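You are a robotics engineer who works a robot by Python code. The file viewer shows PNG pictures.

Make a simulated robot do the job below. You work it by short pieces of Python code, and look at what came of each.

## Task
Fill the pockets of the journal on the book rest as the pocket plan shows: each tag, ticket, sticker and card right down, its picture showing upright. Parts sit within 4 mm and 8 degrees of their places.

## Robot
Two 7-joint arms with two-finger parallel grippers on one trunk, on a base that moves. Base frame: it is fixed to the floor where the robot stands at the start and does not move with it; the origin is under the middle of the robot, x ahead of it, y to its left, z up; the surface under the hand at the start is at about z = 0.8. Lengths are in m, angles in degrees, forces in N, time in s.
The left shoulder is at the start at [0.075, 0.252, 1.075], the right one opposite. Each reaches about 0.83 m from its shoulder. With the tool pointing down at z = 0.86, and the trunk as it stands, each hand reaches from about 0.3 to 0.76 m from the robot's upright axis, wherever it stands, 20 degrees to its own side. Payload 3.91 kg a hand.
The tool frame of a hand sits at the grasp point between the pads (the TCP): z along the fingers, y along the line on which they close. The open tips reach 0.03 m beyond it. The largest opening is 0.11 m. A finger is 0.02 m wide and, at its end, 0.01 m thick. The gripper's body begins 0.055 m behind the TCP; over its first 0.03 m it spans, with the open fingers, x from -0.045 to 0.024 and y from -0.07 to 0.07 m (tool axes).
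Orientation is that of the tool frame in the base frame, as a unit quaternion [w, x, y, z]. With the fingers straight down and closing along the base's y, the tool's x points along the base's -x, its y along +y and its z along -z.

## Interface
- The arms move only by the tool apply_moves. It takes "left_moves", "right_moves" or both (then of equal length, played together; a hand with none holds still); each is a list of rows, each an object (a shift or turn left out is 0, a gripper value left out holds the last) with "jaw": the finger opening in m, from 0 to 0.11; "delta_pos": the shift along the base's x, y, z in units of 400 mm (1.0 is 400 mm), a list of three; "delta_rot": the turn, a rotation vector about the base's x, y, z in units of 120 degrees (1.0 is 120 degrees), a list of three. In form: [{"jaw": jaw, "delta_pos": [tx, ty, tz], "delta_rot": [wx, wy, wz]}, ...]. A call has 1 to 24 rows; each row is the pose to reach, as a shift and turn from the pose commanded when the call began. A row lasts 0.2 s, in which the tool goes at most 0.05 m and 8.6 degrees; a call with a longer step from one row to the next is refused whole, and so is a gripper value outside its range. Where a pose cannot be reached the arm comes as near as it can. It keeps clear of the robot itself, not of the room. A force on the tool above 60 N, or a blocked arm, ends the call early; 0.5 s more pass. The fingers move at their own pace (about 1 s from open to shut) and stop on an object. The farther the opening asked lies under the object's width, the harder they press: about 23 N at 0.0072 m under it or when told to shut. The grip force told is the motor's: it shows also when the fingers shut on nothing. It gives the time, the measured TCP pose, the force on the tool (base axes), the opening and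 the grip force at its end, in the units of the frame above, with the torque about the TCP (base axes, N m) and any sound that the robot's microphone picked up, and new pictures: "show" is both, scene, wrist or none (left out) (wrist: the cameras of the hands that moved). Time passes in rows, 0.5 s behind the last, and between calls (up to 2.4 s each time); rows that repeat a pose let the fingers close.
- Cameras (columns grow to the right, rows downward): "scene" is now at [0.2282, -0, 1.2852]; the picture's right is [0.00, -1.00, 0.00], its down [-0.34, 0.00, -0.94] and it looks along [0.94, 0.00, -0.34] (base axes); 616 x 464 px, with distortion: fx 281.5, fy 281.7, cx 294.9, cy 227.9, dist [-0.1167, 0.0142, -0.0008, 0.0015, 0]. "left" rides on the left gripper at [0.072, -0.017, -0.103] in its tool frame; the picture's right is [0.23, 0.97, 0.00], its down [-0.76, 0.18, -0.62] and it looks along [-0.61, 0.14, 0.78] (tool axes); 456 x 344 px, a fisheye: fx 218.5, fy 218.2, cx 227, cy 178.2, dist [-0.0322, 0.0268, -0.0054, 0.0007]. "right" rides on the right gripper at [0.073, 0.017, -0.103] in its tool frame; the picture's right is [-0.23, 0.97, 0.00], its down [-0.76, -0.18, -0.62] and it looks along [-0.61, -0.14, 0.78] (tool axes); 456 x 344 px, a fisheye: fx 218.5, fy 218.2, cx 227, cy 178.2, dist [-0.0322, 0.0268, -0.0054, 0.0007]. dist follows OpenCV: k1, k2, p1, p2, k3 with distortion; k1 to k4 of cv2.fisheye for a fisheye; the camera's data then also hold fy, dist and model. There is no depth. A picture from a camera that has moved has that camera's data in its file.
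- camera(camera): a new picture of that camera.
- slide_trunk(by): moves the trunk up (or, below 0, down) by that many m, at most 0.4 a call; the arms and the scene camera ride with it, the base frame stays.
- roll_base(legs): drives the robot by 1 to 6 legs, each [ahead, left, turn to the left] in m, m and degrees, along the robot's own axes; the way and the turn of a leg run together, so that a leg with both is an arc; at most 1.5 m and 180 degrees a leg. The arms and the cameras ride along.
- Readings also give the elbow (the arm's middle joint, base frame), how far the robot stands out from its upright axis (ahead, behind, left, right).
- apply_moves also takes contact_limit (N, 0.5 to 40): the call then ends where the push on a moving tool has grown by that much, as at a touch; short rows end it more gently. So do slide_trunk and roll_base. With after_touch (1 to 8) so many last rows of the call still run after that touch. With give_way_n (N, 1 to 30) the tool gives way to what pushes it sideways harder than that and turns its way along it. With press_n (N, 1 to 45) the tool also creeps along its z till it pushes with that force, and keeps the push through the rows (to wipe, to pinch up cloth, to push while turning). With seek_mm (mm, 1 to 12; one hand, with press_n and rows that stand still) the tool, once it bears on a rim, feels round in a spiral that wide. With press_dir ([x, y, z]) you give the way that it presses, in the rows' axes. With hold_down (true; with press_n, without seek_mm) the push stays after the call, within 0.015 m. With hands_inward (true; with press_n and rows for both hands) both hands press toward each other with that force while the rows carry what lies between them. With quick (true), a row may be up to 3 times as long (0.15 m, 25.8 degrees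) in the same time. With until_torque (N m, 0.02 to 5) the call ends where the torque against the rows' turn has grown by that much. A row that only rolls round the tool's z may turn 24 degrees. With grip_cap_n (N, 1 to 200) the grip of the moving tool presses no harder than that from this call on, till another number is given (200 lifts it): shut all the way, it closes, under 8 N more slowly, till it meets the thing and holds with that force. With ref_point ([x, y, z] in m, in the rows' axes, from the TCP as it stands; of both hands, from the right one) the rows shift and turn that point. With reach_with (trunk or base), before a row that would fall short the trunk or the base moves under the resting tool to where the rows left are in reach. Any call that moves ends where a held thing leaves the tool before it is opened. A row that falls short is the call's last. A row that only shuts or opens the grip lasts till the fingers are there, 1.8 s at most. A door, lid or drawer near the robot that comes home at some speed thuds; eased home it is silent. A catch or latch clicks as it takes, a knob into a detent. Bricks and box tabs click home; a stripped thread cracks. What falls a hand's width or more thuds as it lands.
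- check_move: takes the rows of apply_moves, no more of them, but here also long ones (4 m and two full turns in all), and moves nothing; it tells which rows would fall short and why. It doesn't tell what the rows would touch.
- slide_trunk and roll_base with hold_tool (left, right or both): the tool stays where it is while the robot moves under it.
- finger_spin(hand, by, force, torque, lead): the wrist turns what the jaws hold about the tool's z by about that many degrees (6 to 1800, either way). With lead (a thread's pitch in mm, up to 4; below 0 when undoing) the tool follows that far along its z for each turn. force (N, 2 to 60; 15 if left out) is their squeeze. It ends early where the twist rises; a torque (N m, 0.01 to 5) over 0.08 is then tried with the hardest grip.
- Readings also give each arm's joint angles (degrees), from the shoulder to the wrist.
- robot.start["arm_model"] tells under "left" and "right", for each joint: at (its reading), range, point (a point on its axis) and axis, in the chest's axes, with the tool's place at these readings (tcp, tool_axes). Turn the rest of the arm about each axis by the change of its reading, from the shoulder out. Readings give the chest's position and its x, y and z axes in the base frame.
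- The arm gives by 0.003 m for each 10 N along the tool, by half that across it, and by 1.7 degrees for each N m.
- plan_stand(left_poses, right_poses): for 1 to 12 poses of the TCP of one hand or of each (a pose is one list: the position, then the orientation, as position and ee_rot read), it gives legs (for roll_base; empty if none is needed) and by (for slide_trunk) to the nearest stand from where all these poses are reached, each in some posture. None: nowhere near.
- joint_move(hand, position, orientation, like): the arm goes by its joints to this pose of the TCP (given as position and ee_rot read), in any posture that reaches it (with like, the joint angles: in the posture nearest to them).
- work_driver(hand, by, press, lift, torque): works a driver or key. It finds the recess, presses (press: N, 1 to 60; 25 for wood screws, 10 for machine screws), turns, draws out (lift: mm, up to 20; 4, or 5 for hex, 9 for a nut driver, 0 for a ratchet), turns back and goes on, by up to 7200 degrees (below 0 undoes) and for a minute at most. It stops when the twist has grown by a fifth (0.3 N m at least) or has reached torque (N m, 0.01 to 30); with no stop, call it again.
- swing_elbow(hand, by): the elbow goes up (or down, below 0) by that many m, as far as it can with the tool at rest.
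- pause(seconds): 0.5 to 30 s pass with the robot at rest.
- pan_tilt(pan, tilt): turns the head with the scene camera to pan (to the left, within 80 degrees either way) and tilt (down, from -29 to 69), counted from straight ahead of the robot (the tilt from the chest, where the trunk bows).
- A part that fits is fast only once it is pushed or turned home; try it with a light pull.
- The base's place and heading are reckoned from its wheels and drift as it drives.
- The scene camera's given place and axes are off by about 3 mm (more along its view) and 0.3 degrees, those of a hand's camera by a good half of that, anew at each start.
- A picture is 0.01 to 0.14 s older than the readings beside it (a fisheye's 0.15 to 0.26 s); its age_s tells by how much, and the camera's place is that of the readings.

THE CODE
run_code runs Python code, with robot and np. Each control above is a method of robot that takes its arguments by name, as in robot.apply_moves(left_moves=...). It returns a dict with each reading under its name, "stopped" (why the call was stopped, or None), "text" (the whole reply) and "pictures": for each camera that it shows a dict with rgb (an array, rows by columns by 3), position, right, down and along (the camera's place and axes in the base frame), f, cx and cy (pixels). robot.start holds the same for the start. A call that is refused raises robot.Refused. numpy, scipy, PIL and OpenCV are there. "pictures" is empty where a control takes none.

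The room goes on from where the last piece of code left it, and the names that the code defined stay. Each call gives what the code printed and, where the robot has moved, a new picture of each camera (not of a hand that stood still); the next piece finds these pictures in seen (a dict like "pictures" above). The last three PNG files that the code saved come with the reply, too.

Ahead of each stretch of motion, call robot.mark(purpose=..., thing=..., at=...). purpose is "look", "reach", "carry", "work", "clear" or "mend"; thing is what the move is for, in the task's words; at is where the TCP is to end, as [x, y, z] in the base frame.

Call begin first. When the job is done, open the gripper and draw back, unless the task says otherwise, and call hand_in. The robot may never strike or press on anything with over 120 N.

Request:
begin()

```text
The code runs in /workdir/runs/start0.
clock: 0.0
left_position: [0.3599, 0.0641, 1.2439]
left_ee_rot: [0.0, 0.0, 1.0, 0.0]
left_contact_force: [0.1, 0.1, -0.6]
left_wrist_torque: [0.0, 0.01, -0.06]
left_width: 0.1099
left_gripper_force: 0.0
left_joint angles: [160.3, 18.9, -72.6, 90.1, 131.1, -115.2, 86.7]
left_elbow: [0.3228, 0.333, 1.2854]
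right_position: [0.3786, -0.2055, 1.2485]
right_ee_rot: [0.0, 0.001, 1.0, 0.0]
right_contact_force: [-0.7, 0.2, 0.7]
right_wrist_torque: [0.01, 0.03, 0.01]
right_width: 0.1099
right_gripper_force: 0.1
right_joint angles: [15.5, 146.4, 55.2, 95.1, -32.7, 101.9, -131.7]
right_elbow: [0.1716, -0.4173, 1.3529]
trunk travel left (down, up): [-0.339, 0.176]
robot x, y, heading: [0.0001, 0.003, -0.0]
stands out: [0.432, 0.309, 0.404, 0.496]
chest position: [0.0572, 0.0004, 1.0855]
chest axes: [[0.8531, 0.0, -0.5218], [0.0, 1.0, 0.0], [0.5218, 0.0, 0.8531]]
head pan, tilt: [0.0, 20.1]
at 0 s; pictures: scene, right, left
```

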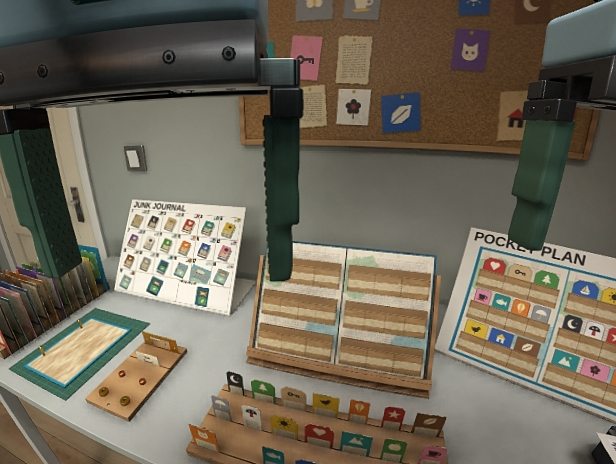

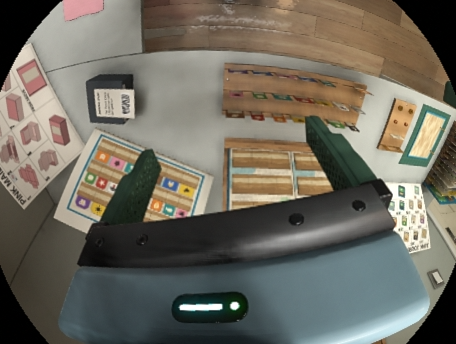

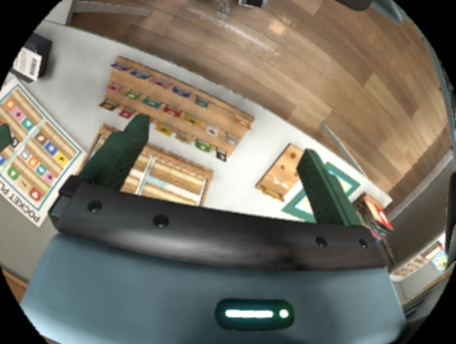

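```python
import json, cv2
from PIL import Image
print(robot.start.keys())
for k,v in robot.start.items():
    if k not in('pictures','text'): print(k,v)
for c,p in robot.start['pictures'].items():
    print(c,{k:v for k,v in p.items() if k!='rgb'})
def save(img,name,s=1,box=None):
    if box is not None: img=img[box[1]:box[3],box[0]:box[2]]
    im=cv2.resize(img,None,fx=s,fy=s,interpolation=cv2.INTER_CUBIC)
    Image.fromarray(im).save(name)
save(robot.start['pictures']['scene']['rgb'],'s.png',2.5)
```

```text
dict_keys(['stopped', 'text', 'clock', 'left_position', 'left_ee_rot', 'left_contact_force', 'left_wrist_torque', 'left_width', 'left_gripper_force', 'left_joint angles', 'left_elbow', 'right_position', 'right_ee_rot', 'right_contact_force', 'right_wrist_torque', 'right_width', 'right_gripper_force', 'right_joint angles', 'right_elbow', 'trunk travel left (down, up)', 'robot x, y, heading', 'stands out', 'chest position', 'chest axes', 'head pan, tilt', 'pictures', 'arm_model'])
stopped None
clock 0.0
left_position [0.3599, 0.0641, 1.2439]
left_ee_rot [0.0, 0.0, 1.0, 0.0]
left_contact_force [0.1, 0.1, -0.6]
left_wrist_torque [0.0, 0.01, -0.06]
left_width 0.1099
left_gripper_force 0.0
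left_joint angles [160.3, 18.9, -72.6, 90.1, 131.1, -115.2, 86.7]
left_elbow [0.3228, 0.333, 1.2854]
right_position [0.3786, -0.2055, 1.2485]
right_ee_rot [0.0, 0.001, 1.0, 0.0]
right_contact_force [-0.7, 0.2, 0.7]
right_wrist_torque [0.01, 0.03, 0.01]
right_width 0.1099
right_gripper_force 0.1
right_joint angles [15.5, 146.4, 55.2, 95.1, -32.7, 101.9, -131.7]
right_elbow [0.1716, -0.4173, 1.3529]
trunk travel left (down, up) [-0.339, 0.176]
robot x, y, heading [0.0001, 0.003, -0.0]
stands out [0.432, 0.309, 0.404, 0.496]
chest position [0.0572, 0.0004, 1.0855]
chest axes [[0.8531, 0.0, -0.5218], [0.0, 1.0, 0.0], [0.5218, 0.0, 0.8531]]
head pan, tilt [0.0, 20.1]
arm_model {'left': {'at': [160.32, 18.94, -72.62, 90.14, 131.11, -115.16, 86.73], 'range': [[-66.0, 170.0], [-23.0, 147.0], [-147.0, 147.0], [2.0, 144.0], [-164.0, 164.0], [-115.0, 115.0], [-172.0, 172.0]], 'point': [[0.02, 0.182, 0.0], [0.02, 0.252, 0.0], [0.0518, 0.2844, 0.0889], [0.1207, 0.3329, 0.3082], [0.1128, 0.2538, 0.3733], [0.0756, 0.065, 0.4547], [0.1043, 0.065, 0.4078]], 'axis': [[0.0, -1.0, 0.0], [-0.9416, 0.0, 0.3367], [-0.3185, -0.3246, -0.8906], [0.9313, -0.2825, -0.2301], [0.1777, 0.9035, -0.39], [-0.8519, -0.0571, -0.5206], [-0.5214, 0.0003, 0.8533]], 'slides': [False, False, False, False, False, False, False], 'tcp': [0.1747, 0.065, 0.2926], 'tool_axes': [[-0.8533, -0.0001, -0.5214], [0.0001, 1.0, -0.0003], [0.5214, -0.0003, -0.8533]]}, 'right': {'at': [15.52, 146.42, 55.15, 95.12, -32.75, 101.93, -131.71], 'range': [[-66.0, 170.0], [-23.0, 147.0], [-147.0, 147.0], [2.0, 144.0], [-164.0, 164.0], [-115.0, 115.0], [-172.0, 172.0]], 'point': [[0.02, -0.182, 0.0], [0.02, -0.252, 0.0], [-0.0023, -0.3072, 0.0801], [-0.0413, -0.4155, 0.2849], [-0.0029, -0.3584, 0.3612], [0.0906, -0.2059, 0.469], [0.1193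, -0.2059, 0.4221]], 'axis': [[0.0, -1.0, 0.0], [-0.9635, 0.0, -0.2676], [-0.2229, -0.5531, 0.8028], [-0.8753, 0.4761, 0.0849], [0.4473, 0.7304, 0.5162], [-0.6368, 0.6654, -0.3896], [0.522, 0.0001, -0.853]], 'slides': [False, False, False, False, False, False, False], 'tcp': [0.1898, -0.2059, 0.307], 'tool_axes': [[-0.853, -0.0001, -0.522], [-0.0001, 1.0, 0.0001], [0.522, 0.0001, -0.853]]}}
scene {'position': array([ 0.2282, -0.    ,  1.2852]), 'right': array([ 0., -1.,  0.]), 'down': array([-0.3429,  0.    , -0.9394]), 'along': array([ 0.9394,  0.    , -0.3429]), 'f': 281.5, 'cx': 294.9, 'cy': 227.9, 'fy': 281.7, 'dist': array([-0.1167,  0.0142, -0.0008,  0.0015,  0.    ]), 'model': 'radial', 'age_s': 0.038}
right {'position': array([ 0.3091, -0.1888,  1.3518]), 'right': array([2.274e-01, 9.738e-01, 4.000e-04]), 'down': array([ 0.7617, -0.1782,  0.6229]), 'along': array([ 0.6067, -0.1415, -0.7822]), 'f': 218.5, 'cx': 227.0, 'cy': 178.2, 'fy': 218.2, 'dist': array([-0.0322,  0.0268, -0.0054,  0.0007]), 'model': 'fisheye', 'age_s': 0.166}
left {'position': array([0.2872, 0.0469, 1.3468]), 'right': array([-0.228 ,  0.9736, -0.0013]), 'down': array([0.7608, 0.179 , 0.6237]), 'along': array([ 0.6075,  0.1412, -0.7817]), 'f': 218.5, 'cx': 227.0, 'cy': 178.2, 'fy': 218.2, 'dist': array([-0.0322,  0.0268, -0.0054,  0.0007]), 'model': 'fisheye', 'age_s': 0.18}
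at 0 s; pictures: s.png
```

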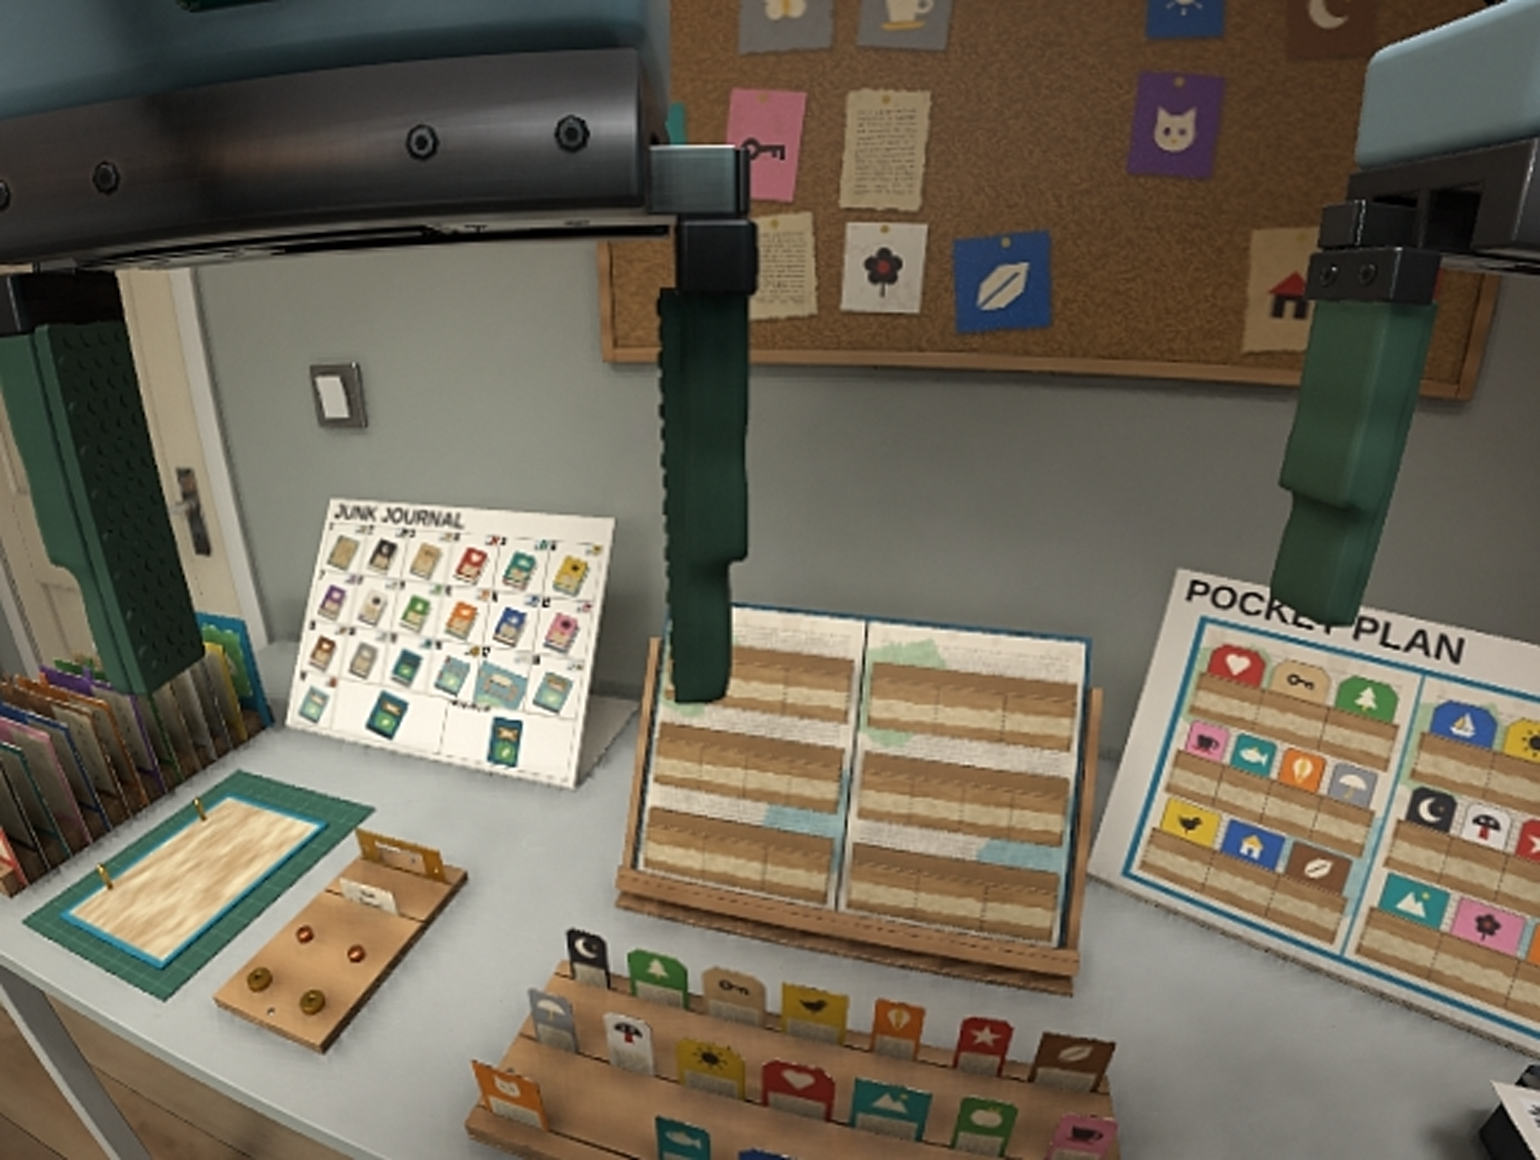

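```python
robot.mark(purpose="look",thing="pocket plan, journal and rack of parts",at=robot.start['right_position'])
r=robot.pan_tilt(pan=-25,tilt=48)
print(r['text'])
P1=r['pictures']['scene']
save(P1['rgb'],'s.png',2.5)
print({k:v for k,v in P1.items() if k!='rgb'})
```

```text
clock: 1.0
left_position: [0.3599, 0.064, 1.2439]
left_ee_rot: [0.0, 0.0, 1.0, 0.0]
left_contact_force: [-0.9, -0.5, 0.2]
left_wrist_torque: [-0.02, -0.01, -0.01]
left_width: 0.1099
left_gripper_force: 0.0
left_joint angles: [160.3, 18.9, -72.6, 90.1, 131.1, -115.2, 86.7]
left_elbow: [0.3228, 0.333, 1.2854]
right_position: [0.3786, -0.2055, 1.2485]
right_ee_rot: [0.0, 0.001, 1.0, 0.0]
right_contact_force: [0.0, -0.8, 0.0]
right_wrist_torque: [0.01, -0.03, 0.01]
right_width: 0.1099
right_gripper_force: 0.0
right_joint angles: [15.5, 146.4, 55.2, 95.1, -32.7, 101.9, -131.7]
right_elbow: [0.1716, -0.4173, 1.3529]
trunk travel left (down, up): [-0.339, 0.176]
robot x, y, heading: [0.0001, 0.003, -0.0]
stands out: [0.432, 0.309, 0.404, 0.496]
chest position: [0.0572, 0.0004, 1.0855]
chest axes: [[0.8531, 0.0, -0.5218], [0.0, 1.0, 0.0], [0.5218, 0.0, 0.8531]]
head pan, tilt: [-1.5, 21.7]
cut short: leg 1
{'position': array([ 0.2279, -0.0024,  1.2825]), 'right': array([-0.0259, -0.9997,  0.    ]), 'down': array([-0.3703,  0.0096, -0.9289]), 'along': array([ 0.9286, -0.0241, -0.3704]), 'f': 281.5, 'cx': 294.9, 'cy': 227.9, 'fy': 281.7, 'dist': array([-0.1167,  0.0142, -0.0008,  0.0015,  0.    ]), 'model': 'radial', 'age_s': 0.026}
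at 1 s; pictures: scene, s.png
```

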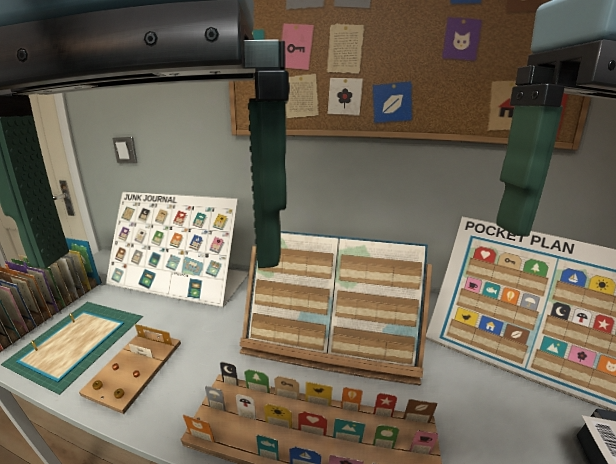

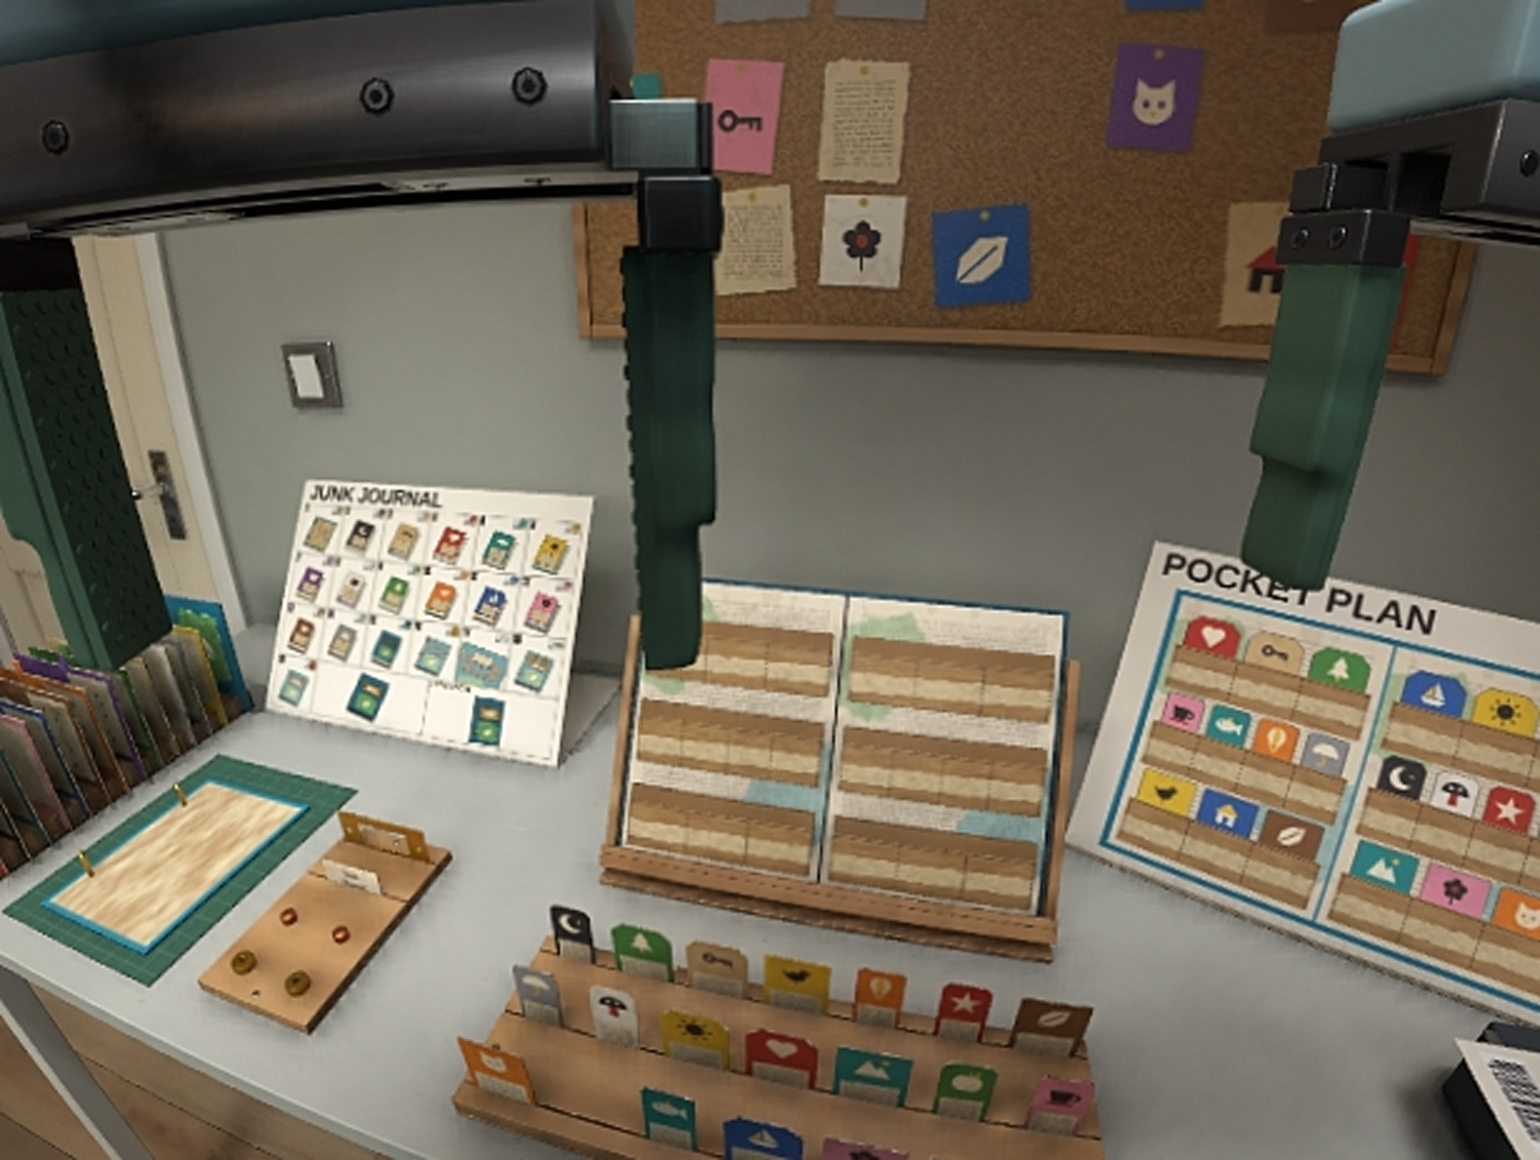

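```python
print(r['stopped']); print([k for k in r.keys()])
print(r.get('cut short'))
from scipy.spatial.transform import Rotation as Rot
def camR(p): return np.array([p['right'],p['down'],p['along']]).T
def Kmat(p): return np.array([[p['f'],0,p['cx']],[0,p.get('fy',p['f']),p['cy']],[0,0,1.]])
def rays(p,uv):
    uv=np.asarray(uv,float).reshape(-1,1,2)
    if p['model']=='fisheye':
        n=cv2.fisheye.undistortPoints(uv,Kmat(p),np.array(p['dist'],float).reshape(4,1))
    else:
        n=cv2.undistortPointsIter(uv,Kmat(p),np.array(p['dist'],float),None,None,(cv2.TERM_CRITERIA_COUNT|cv2.TERM_CRITERIA_EPS,100,1e-9))
    n=n.reshape(-1,2); d=np.c_[n,np.ones(len(n))]@camR(p).T
    return d/np.linalg.norm(d,axis=1,keepdims=True)
def proj(p,X):
    X=np.asarray(X,float).reshape(-1,3); c=(X-p['position'])@camR(p)
    if p['model']=='fisheye':
        rr=np.hypot(c[:,0],c[:,1])+1e-12; th=np.arctan2(rr,c[:,2]); k=p['dist']
        td=th*(1+k[0]*th**2+k[1]*th**4+k[2]*th**6+k[3]*th**8)
        x=c[:,0]/rr*td; y=c[:,1]/rr*td
    else:
        x=c[:,0]/c[:,2]; y=c[:,1]/c[:,2]; k1,k2,p1,p2,k3=p['dist']; r2=x*x+y*y
        s=1+k1*r2+k2*r2**2+k3*r2**3
        x,y=x*s+2*p1*x*y+p2*(r2+2*x*x), y*s+p1*(r2+2*y*y)+2*p2*x*y
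    return np.c_[p['f']*x+p['cx'],p['fy']*y+p['cy']]
def hit(p,uv,pt,n=(0,0,1)):
    d=rays(p,uv); n=np.array(n,float)
    if np.isscalar(pt): pt=np.array([0,0,pt])
    t=((np.array(pt)-p['position'])@n)/(d@n)
    return p['position']+d*t[:,None]
def tri(obs):
    A=np.zeros((3,3));b=np.zeros(3)
    for p,uv in obs:
        d=rays(p,uv)[0]; M=np.eye(3)-np.outer(d,d); A+=M; b+=M@p['position']
    X=np.linalg.solve(A,b)
    return X,[np.round(proj(p,X)[0]-uv,1) for p,uv in obs]
np.set_printoptions(precision=4,suppress=True,linewidth=160)
S0=robot.start['pictures']
save(S0['right']['rgb'],'r.png',3.4); save(S0['left']['rgb'],'l.png',3.4)
```

```text
None
['stopped', 'text', 'clock', 'left_position', 'left_ee_rot', 'left_contact_force', 'left_wrist_torque', 'left_width', 'left_gripper_force', 'left_joint angles', 'left_elbow', 'right_position', 'right_ee_rot', 'right_contact_force', 'right_wrist_torque', 'right_width', 'right_gripper_force', 'right_joint angles', 'right_elbow', 'trunk travel left (down, up)', 'robot x, y, heading', 'stands out', 'chest position', 'chest axes', 'head pan, tilt', 'cut short', 'pictures']
leg 1
at 1 s; pictures: r.png, l.png
```

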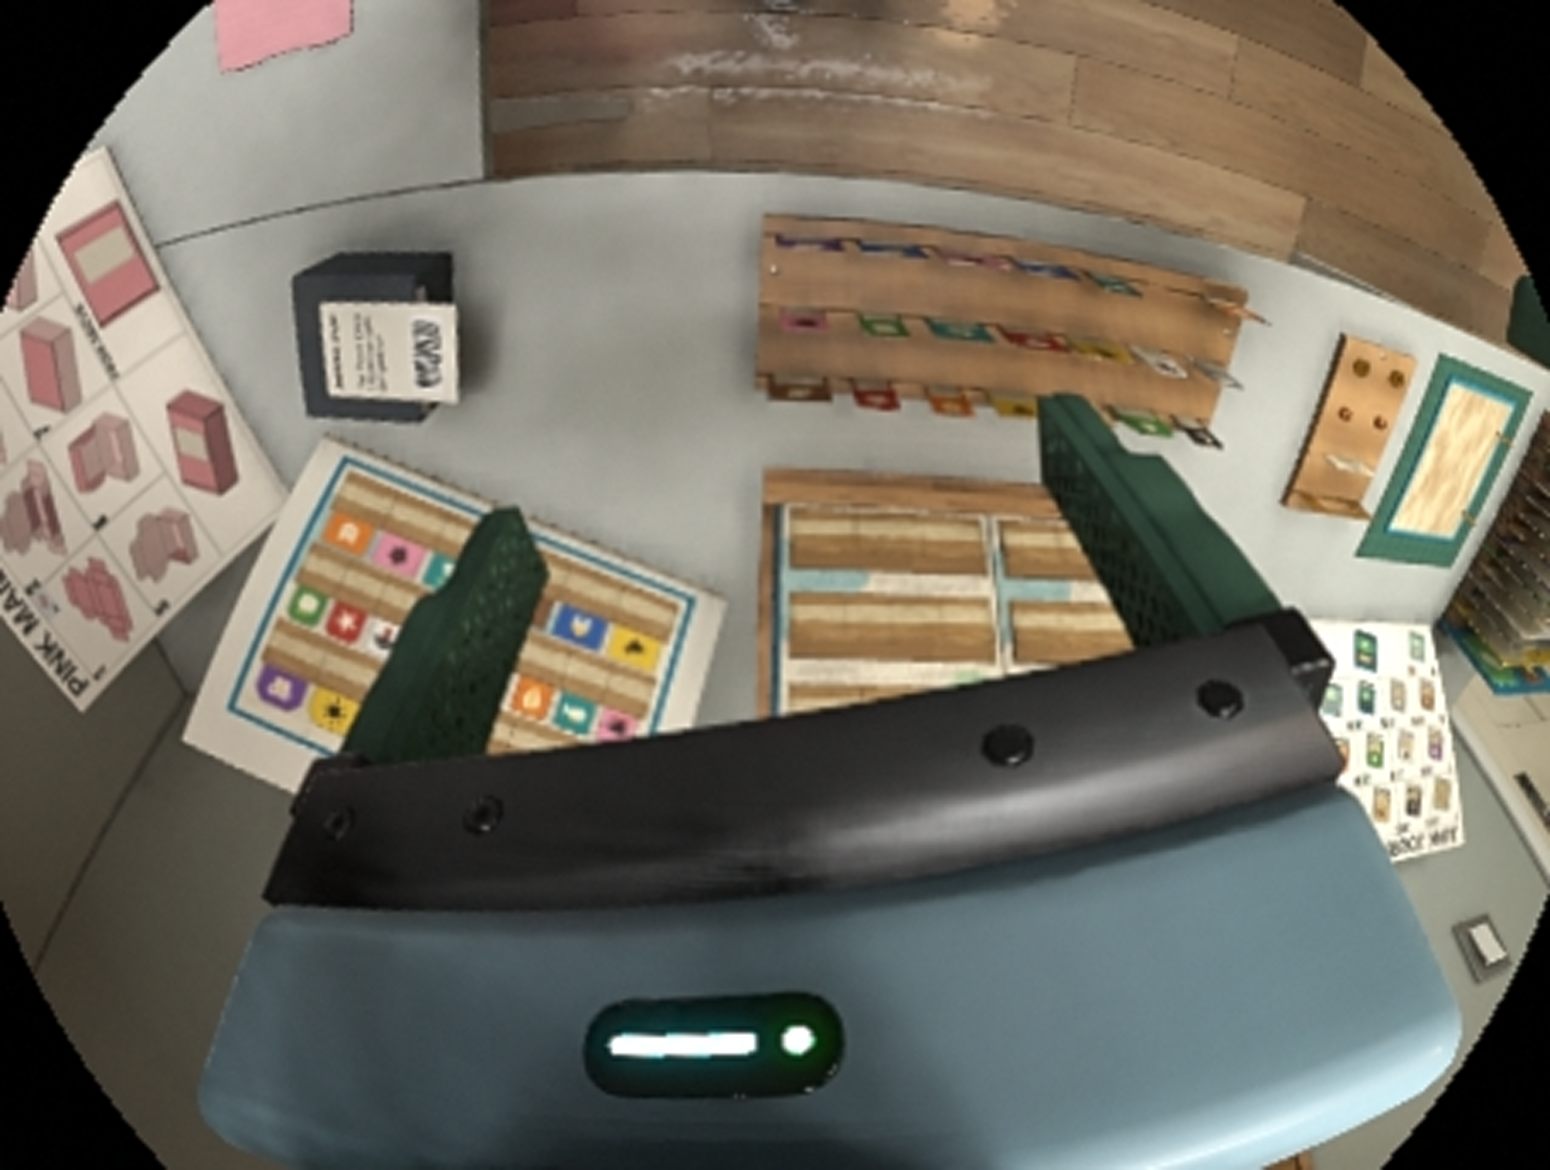

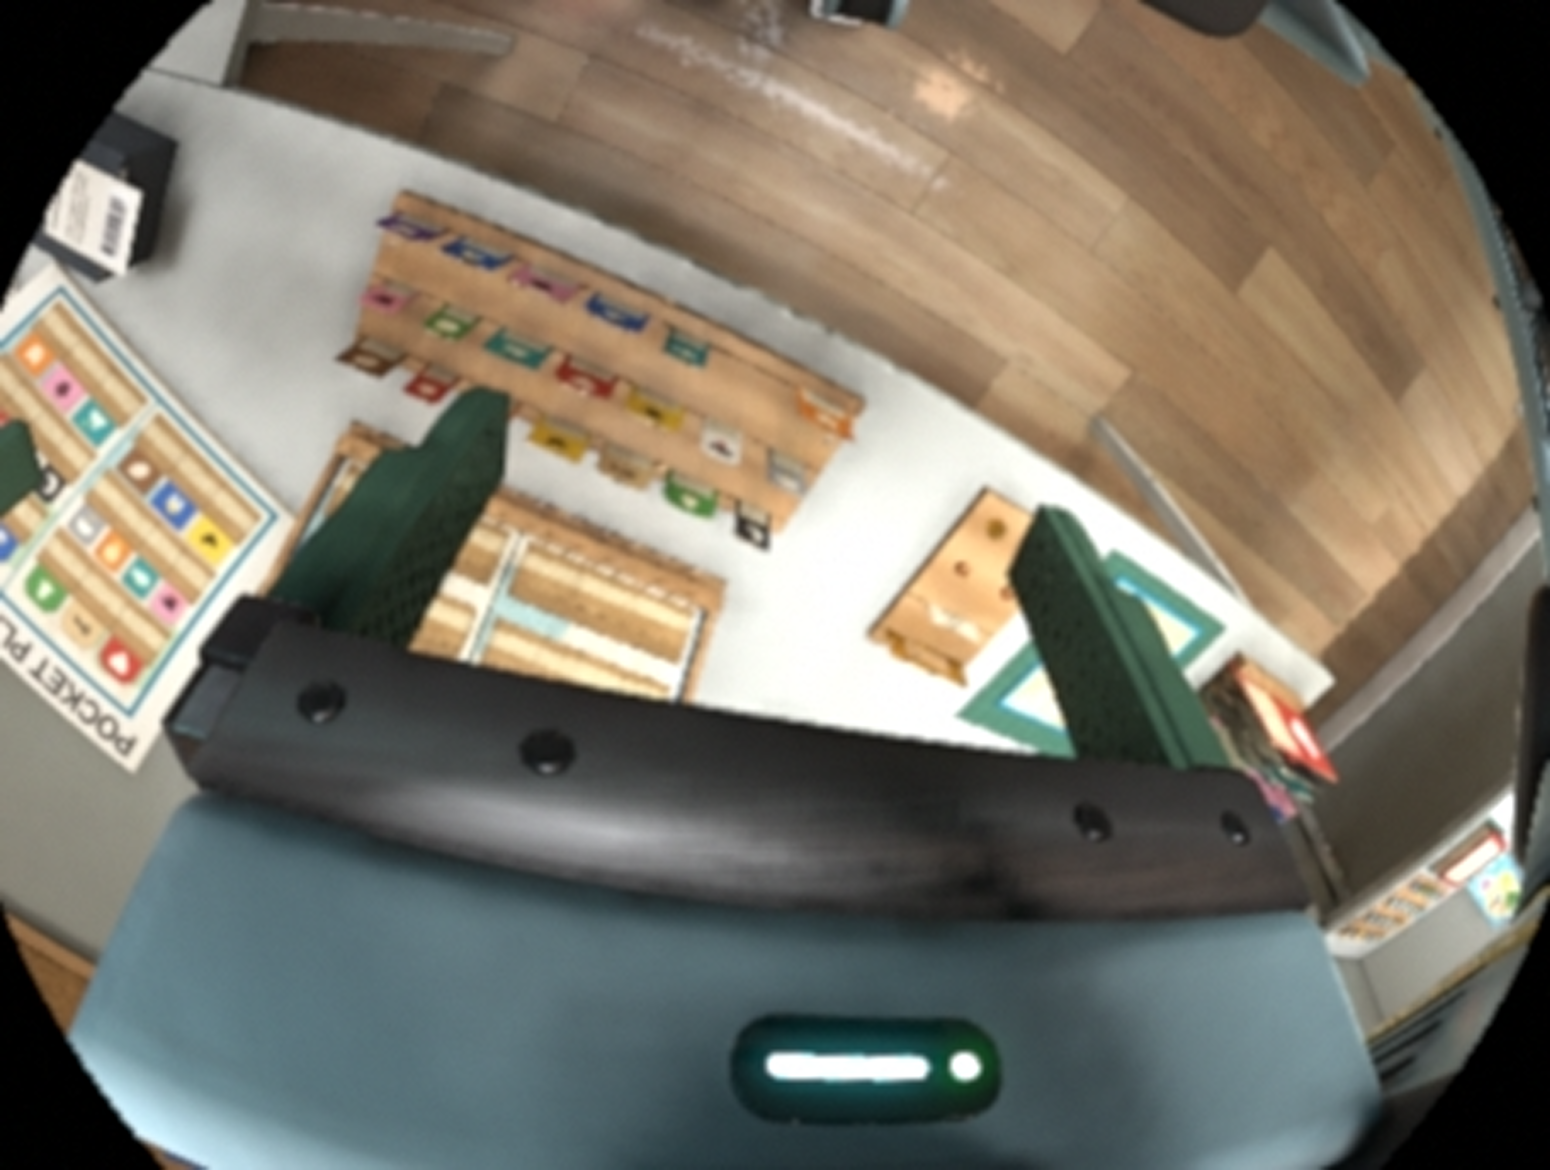

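```python
def u(x,y,s): return np.array([(x+.5)/s-.5,(y+.5)/s-.5])
sc,ri,le=S0['scene'],S0['right'],S0['left']
def T(name,s=None,r=None,l=None):
    o=[]
    if s:o.append((sc,u(*s,2.5)))
    if r:o.append((ri,u(*r,3.4)))
    if l:o.append((le,u(*l,3.4)))
    print(name,*tri(o))
T('rack FL',(468,1108),(1245,290),(862,400))
T('rack FR',None,(765,215),(404,192))
T('rest FR',(1077,962),(765,472),(355,425))
T('rest FL',(618,880),None,(724,580))
T('moon',(588,948),(1203,436),(753,528))
T('leaf',(1073,1052),(800,392),(366,361))
T('cup',(1084,1134),(804,323),(386,299))
T('cat',(505,1085),(1245,310),(825,415))
T('spine bottom',(836,908),(992,517),(524,536))
T('plan TL',(1178,570),None,(134,770))
T('plan BL',(1088,875),(725,597),(292,517))
T('page BR',(1058,945),(782,506),None)
T('page BL',(637,873),None,(703,610))
```

```text
rack FL [0.4844 0.1634 0.8288] [array([3.8, 3.2]), array([ 1.3, -0. ]), array([0.8, 1.5])]
rack FR [ 0.3807 -0.2113  0.8167] [array([-0.1, -0.3]), array([0. , 0.3])]
rest FR [ 0.5816 -0.2527  0.8349] [array([0.7, 5.8]), array([2.2, 1.3]), array([-2.2,  1.6])]
rest FL [0.6064 0.0847 0.915 ] [array([ 0., -0.]), array([ 0., -0.])]
moon [0.5963 0.1056 0.8573] [array([2.3, 0.1]), array([ 0.2, -0.7]), array([1.1, 0.8])]
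leaf [ 0.5049 -0.2144  0.8606] [array([ 2.1, -0.2]), array([ 0.1, -0.2]), array([1. , 0.4])]
cup [ 0.456  -0.2014  0.8549] [array([ 1.2, -0.3]), array([-0.1, -0.5]), array([0.6, 0.5])]
cat [0.485  0.1341 0.8669] [array([ 3.4, -0.9]), array([ 0.1, -1. ]), array([1.6, 0.7])]
spine bottom [ 0.6543 -0.0819  0.8394] [array([ 1.3, -0.4]), array([ 0.1, -0.1]), array([ 0.8, -0. ])]
plan TL [ 0.7882 -0.392   1.0828] [array([ 1. , -0.8]), array([ 0.8, -0.3])]
plan BL [ 0.6867 -0.3183  0.8341] [array([ 5. , -0.6]), array([ 0.6, -1. ]), array([2.3, 1.2])]
page BR [ 0.614  -0.2513  0.8305] [array([0.5, 0.7]), array([0.3, 0.4])]
page BL [0.6935 0.0829 0.8418] [array([ 1.9, -1.2]), array([ 1.4, -0.7])]
at 1 s; pictures: none, as the robot has not moved
```

```python
def q2R(q): return Rot.from_quat([q[1],q[2],q[3],q[0]])
def R2q(R): 
    q=R.as_quat(); return [q[3],q[0],q[1],q[2]]
cmd={h:[np.array(robot.start[h+'_position']),q2R(robot.start[h+'_ee_rot'])] for h in('left','right')}
def rows_to(h,p,R=None,n=None,jaw=None,step=0.04,astep=7.5):
    p0,R0=cmd[h]; R=R0 if R is None else R
    dp=np.array(p)-p0; rv=(R*R0.inv()).as_rotvec()
    if n is None: n=int(max(1,np.ceil(np.linalg.norm(dp)/step),np.ceil(np.degrees(np.linalg.norm(rv))/astep)))
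    out=[]
    for i in range(1,n+1):
        s=i/n
        row={'delta_pos':list(dp*s/0.4),'delta_rot':list(np.degrees(rv)*s/120)}
        if jaw is not None: row['jaw']=jaw
        out.append(row)
    return out
L=rows_to('left',[0.36,0.33,1.12],n=9); Rr=rows_to('right',[0.40,-0.30,1.12],n=9)
print(robot.check_move(left_moves=L,right_moves=Rr)['text'])
```

```text
every row is in reach
at 1 s; pictures: scene
```

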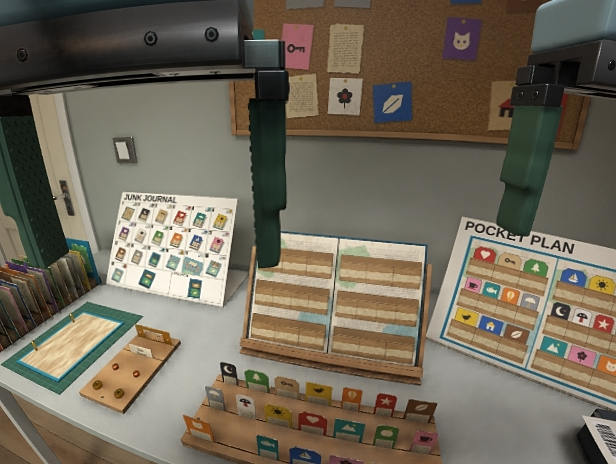

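```python
robot.mark(purpose="look",thing="pocket plan, journal and rack of parts (hands out of the head's way)",at=[0.40,-0.30,1.12])
Rd=q2R([0,0,1,0])
Ryaw=Rot.from_euler('z',-15,degrees=True)
L=rows_to('left',[0.36,0.33,1.12],n=9); Rr=rows_to('right',[0.40,-0.30,1.12],Ryaw*Rd,n=9)
r=robot.apply_moves(left_moves=L,right_moves=Rr,show='wrist')
cmd['left'][0]=np.array([0.36,0.33,1.12]); cmd['right']=[np.array([0.40,-0.30,1.12]),Ryaw*Rd]
print(r['text']); W1=r['pictures']
r=robot.pan_tilt(pan=-18,tilt=42)
print(r['text'])
P2=r['pictures']['scene']
save(P2['rgb'],'s.png',2.5)
print({k:v for k,v in P2.items() if k!='rgb'})
```

```text
clock: 3.3
left_position: [0.3602, 0.3295, 1.1201]
left_ee_rot: [0.0, 0.001, 1.0, -0.001]
left_contact_force: [0.3, -0.8, -0.1]
left_wrist_torque: [-0.01, 0.03, 0.01]
left_width: 0.1099
left_gripper_force: 0.0
left_joint angles: [155.5, 67.9, -83.8, 119.0, 122.0, -115.2, 59.1]
left_elbow: [0.1995, 0.5486, 1.1616]
right_position: [0.401, -0.3016, 1.1185]
right_ee_rot: [0.0, 0.131, 0.991, 0.001]
right_contact_force: [0.7, -0.1, 0.2]
right_wrist_torque: [0.01, 0.02, -0.01]
right_width: 0.1099
right_gripper_force: 0.1
right_joint angles: [14.8, 129.9, 40.9, 112.7, -47.9, 90.4, -121.9]
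right_elbow: [0.1612, -0.4964, 1.2892]
left joints allow a turn about the tool's z of: [230.0, -110.0]
right joints allow a turn about the tool's z of: [310.0, -60.0]
trunk travel left (down, up): [-0.339, 0.176]
robot x, y, heading: [0.0001, 0.003, -0.0]
stands out: [0.454, 0.309, 0.618, 0.576]
chest position: [0.0571, 0.0002, 1.0855]
chest axes: [[0.8531, 0.0, -0.5217], [0.0001, 1.0, 0.0002], [0.5217, -0.0002, 0.8531]]
head pan, tilt: [-1.5, 21.7]
clock: 4.5
left_position: [0.3604, 0.3297, 1.1201]
left_ee_rot: [0.0, 0.0, 1.0, 0.0]
left_contact_force: [0.6, -0.6, 0.2]
left_wrist_torque: [0.01, 0.01, 0.0]
left_width: 0.1099
left_gripper_force: 0.0
left_joint angles: [155.5, 67.9, -83.8, 119.0, 121.9, -115.3, 59.2]
left_elbow: [0.1995, 0.5486, 1.1616]
right_position: [0.4012, -0.3015, 1.1185]
right_ee_rot: [0.0, 0.131, 0.991, 0.0]
right_contact_force: [-0.1, 0.4, 0.6]
right_wrist_torque: [0.01, 0.02, 0.0]
right_width: 0.1099
right_gripper_force: 0.1
right_joint angles: [14.8, 129.9, 40.9, 112.7, -48.0, 90.4, -121.9]
right_elbow: [0.1612, -0.4964, 1.2892]
trunk travel left (down, up): [-0.339, 0.176]
robot x, y, heading: [0.0001, 0.003, -0.0]
stands out: [0.454, 0.309, 0.618, 0.576]
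chest position: [0.0573, 0.0004, 1.0855]
chest axes: [[0.853, 0.0, -0.5218], [0.0, 1.0, 0.0], [0.5218, 0.0, 0.853]]
head pan, tilt: [-18.1, 42.0]
{'position': array([ 0.2146, -0.0259,  1.2509]), 'right': array([-0.3102, -0.9507,  0.    ]), 'down': array([-0.6365,  0.2077, -0.7428]), 'along': array([ 0.7061, -0.2304, -0.6695]), 'f': 281.5, 'cx': 294.9, 'cy': 227.9, 'fy': 281.7, 'dist': array([-0.1167,  0.0142, -0.0008,  0.0015,  0.    ]), 'model': 'radial', 'age_s': 0.047}
at 4 s; pictures: scene, right, left, s.png
```

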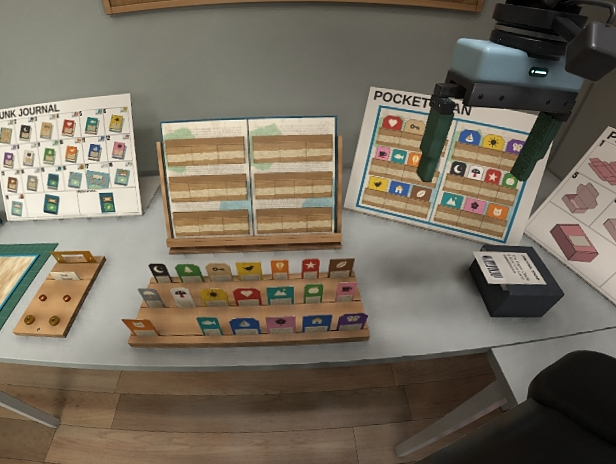

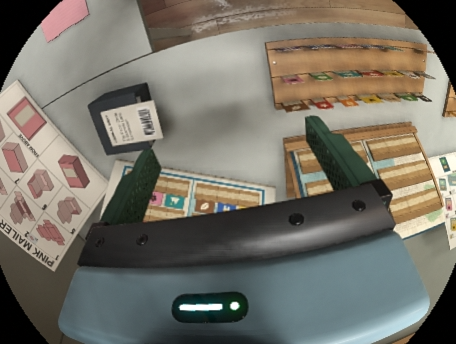

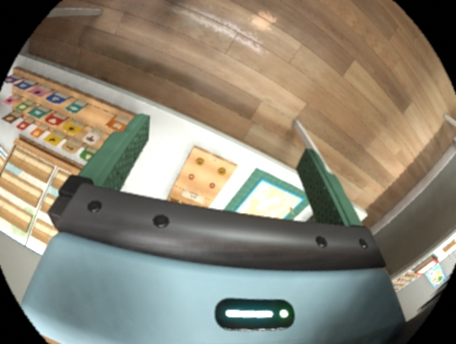

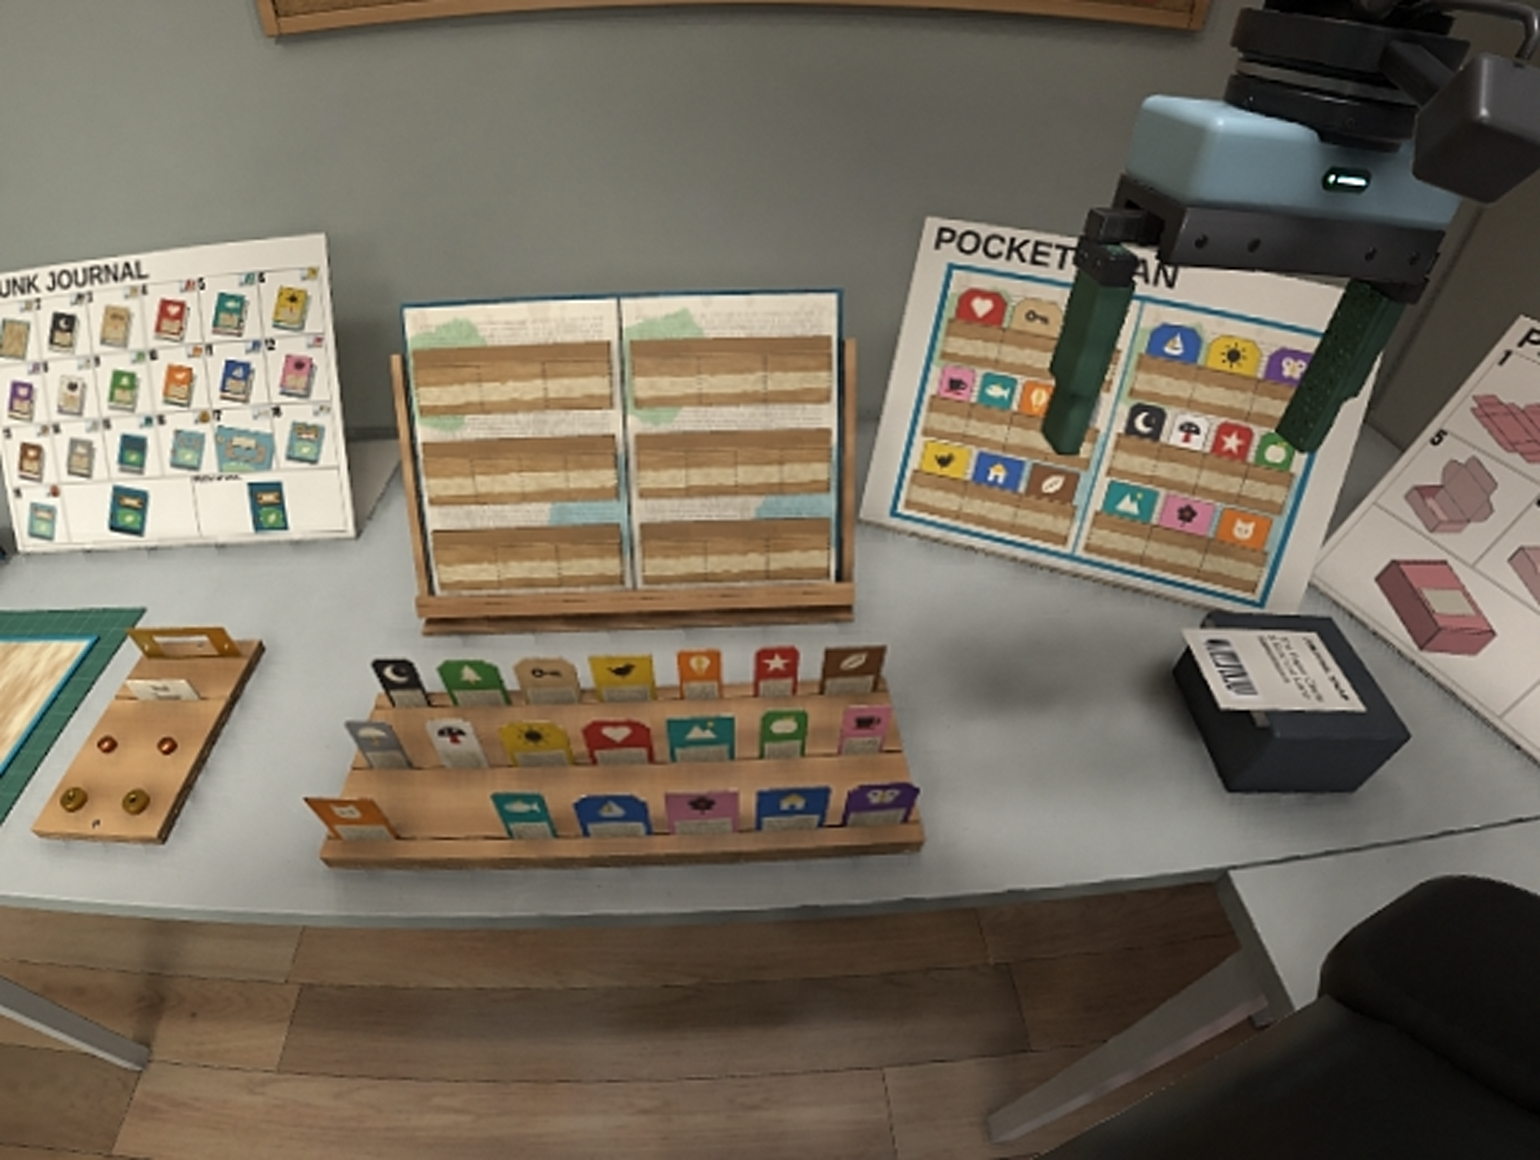

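```python
def avg(cam,n=6):
    ps=[robot.camera(camera=cam) for _ in range(n)]
    ps=[p['pictures'][cam] for p in ps]
    p=dict(ps[-1]); p['rgb']=np.clip(np.mean([q['rgb'].astype(float) for q in ps],0)+.5,0,255).astype(np.uint8)
    return p
A_s=avg('scene'); A_r=avg('right'); A_l=avg('left')
save(A_s['rgb'],'a.png',7,(145,105,355,265))
save(A_s['rgb'],'b.png',6,(115,245,380,355))
save(A_r['rgb'],'c.png',7,(250,25,456,240))
print(robot.camera(camera='scene')['text'])
```

```text
taken
at 4 s; pictures: a.png, b.png, c.png
```

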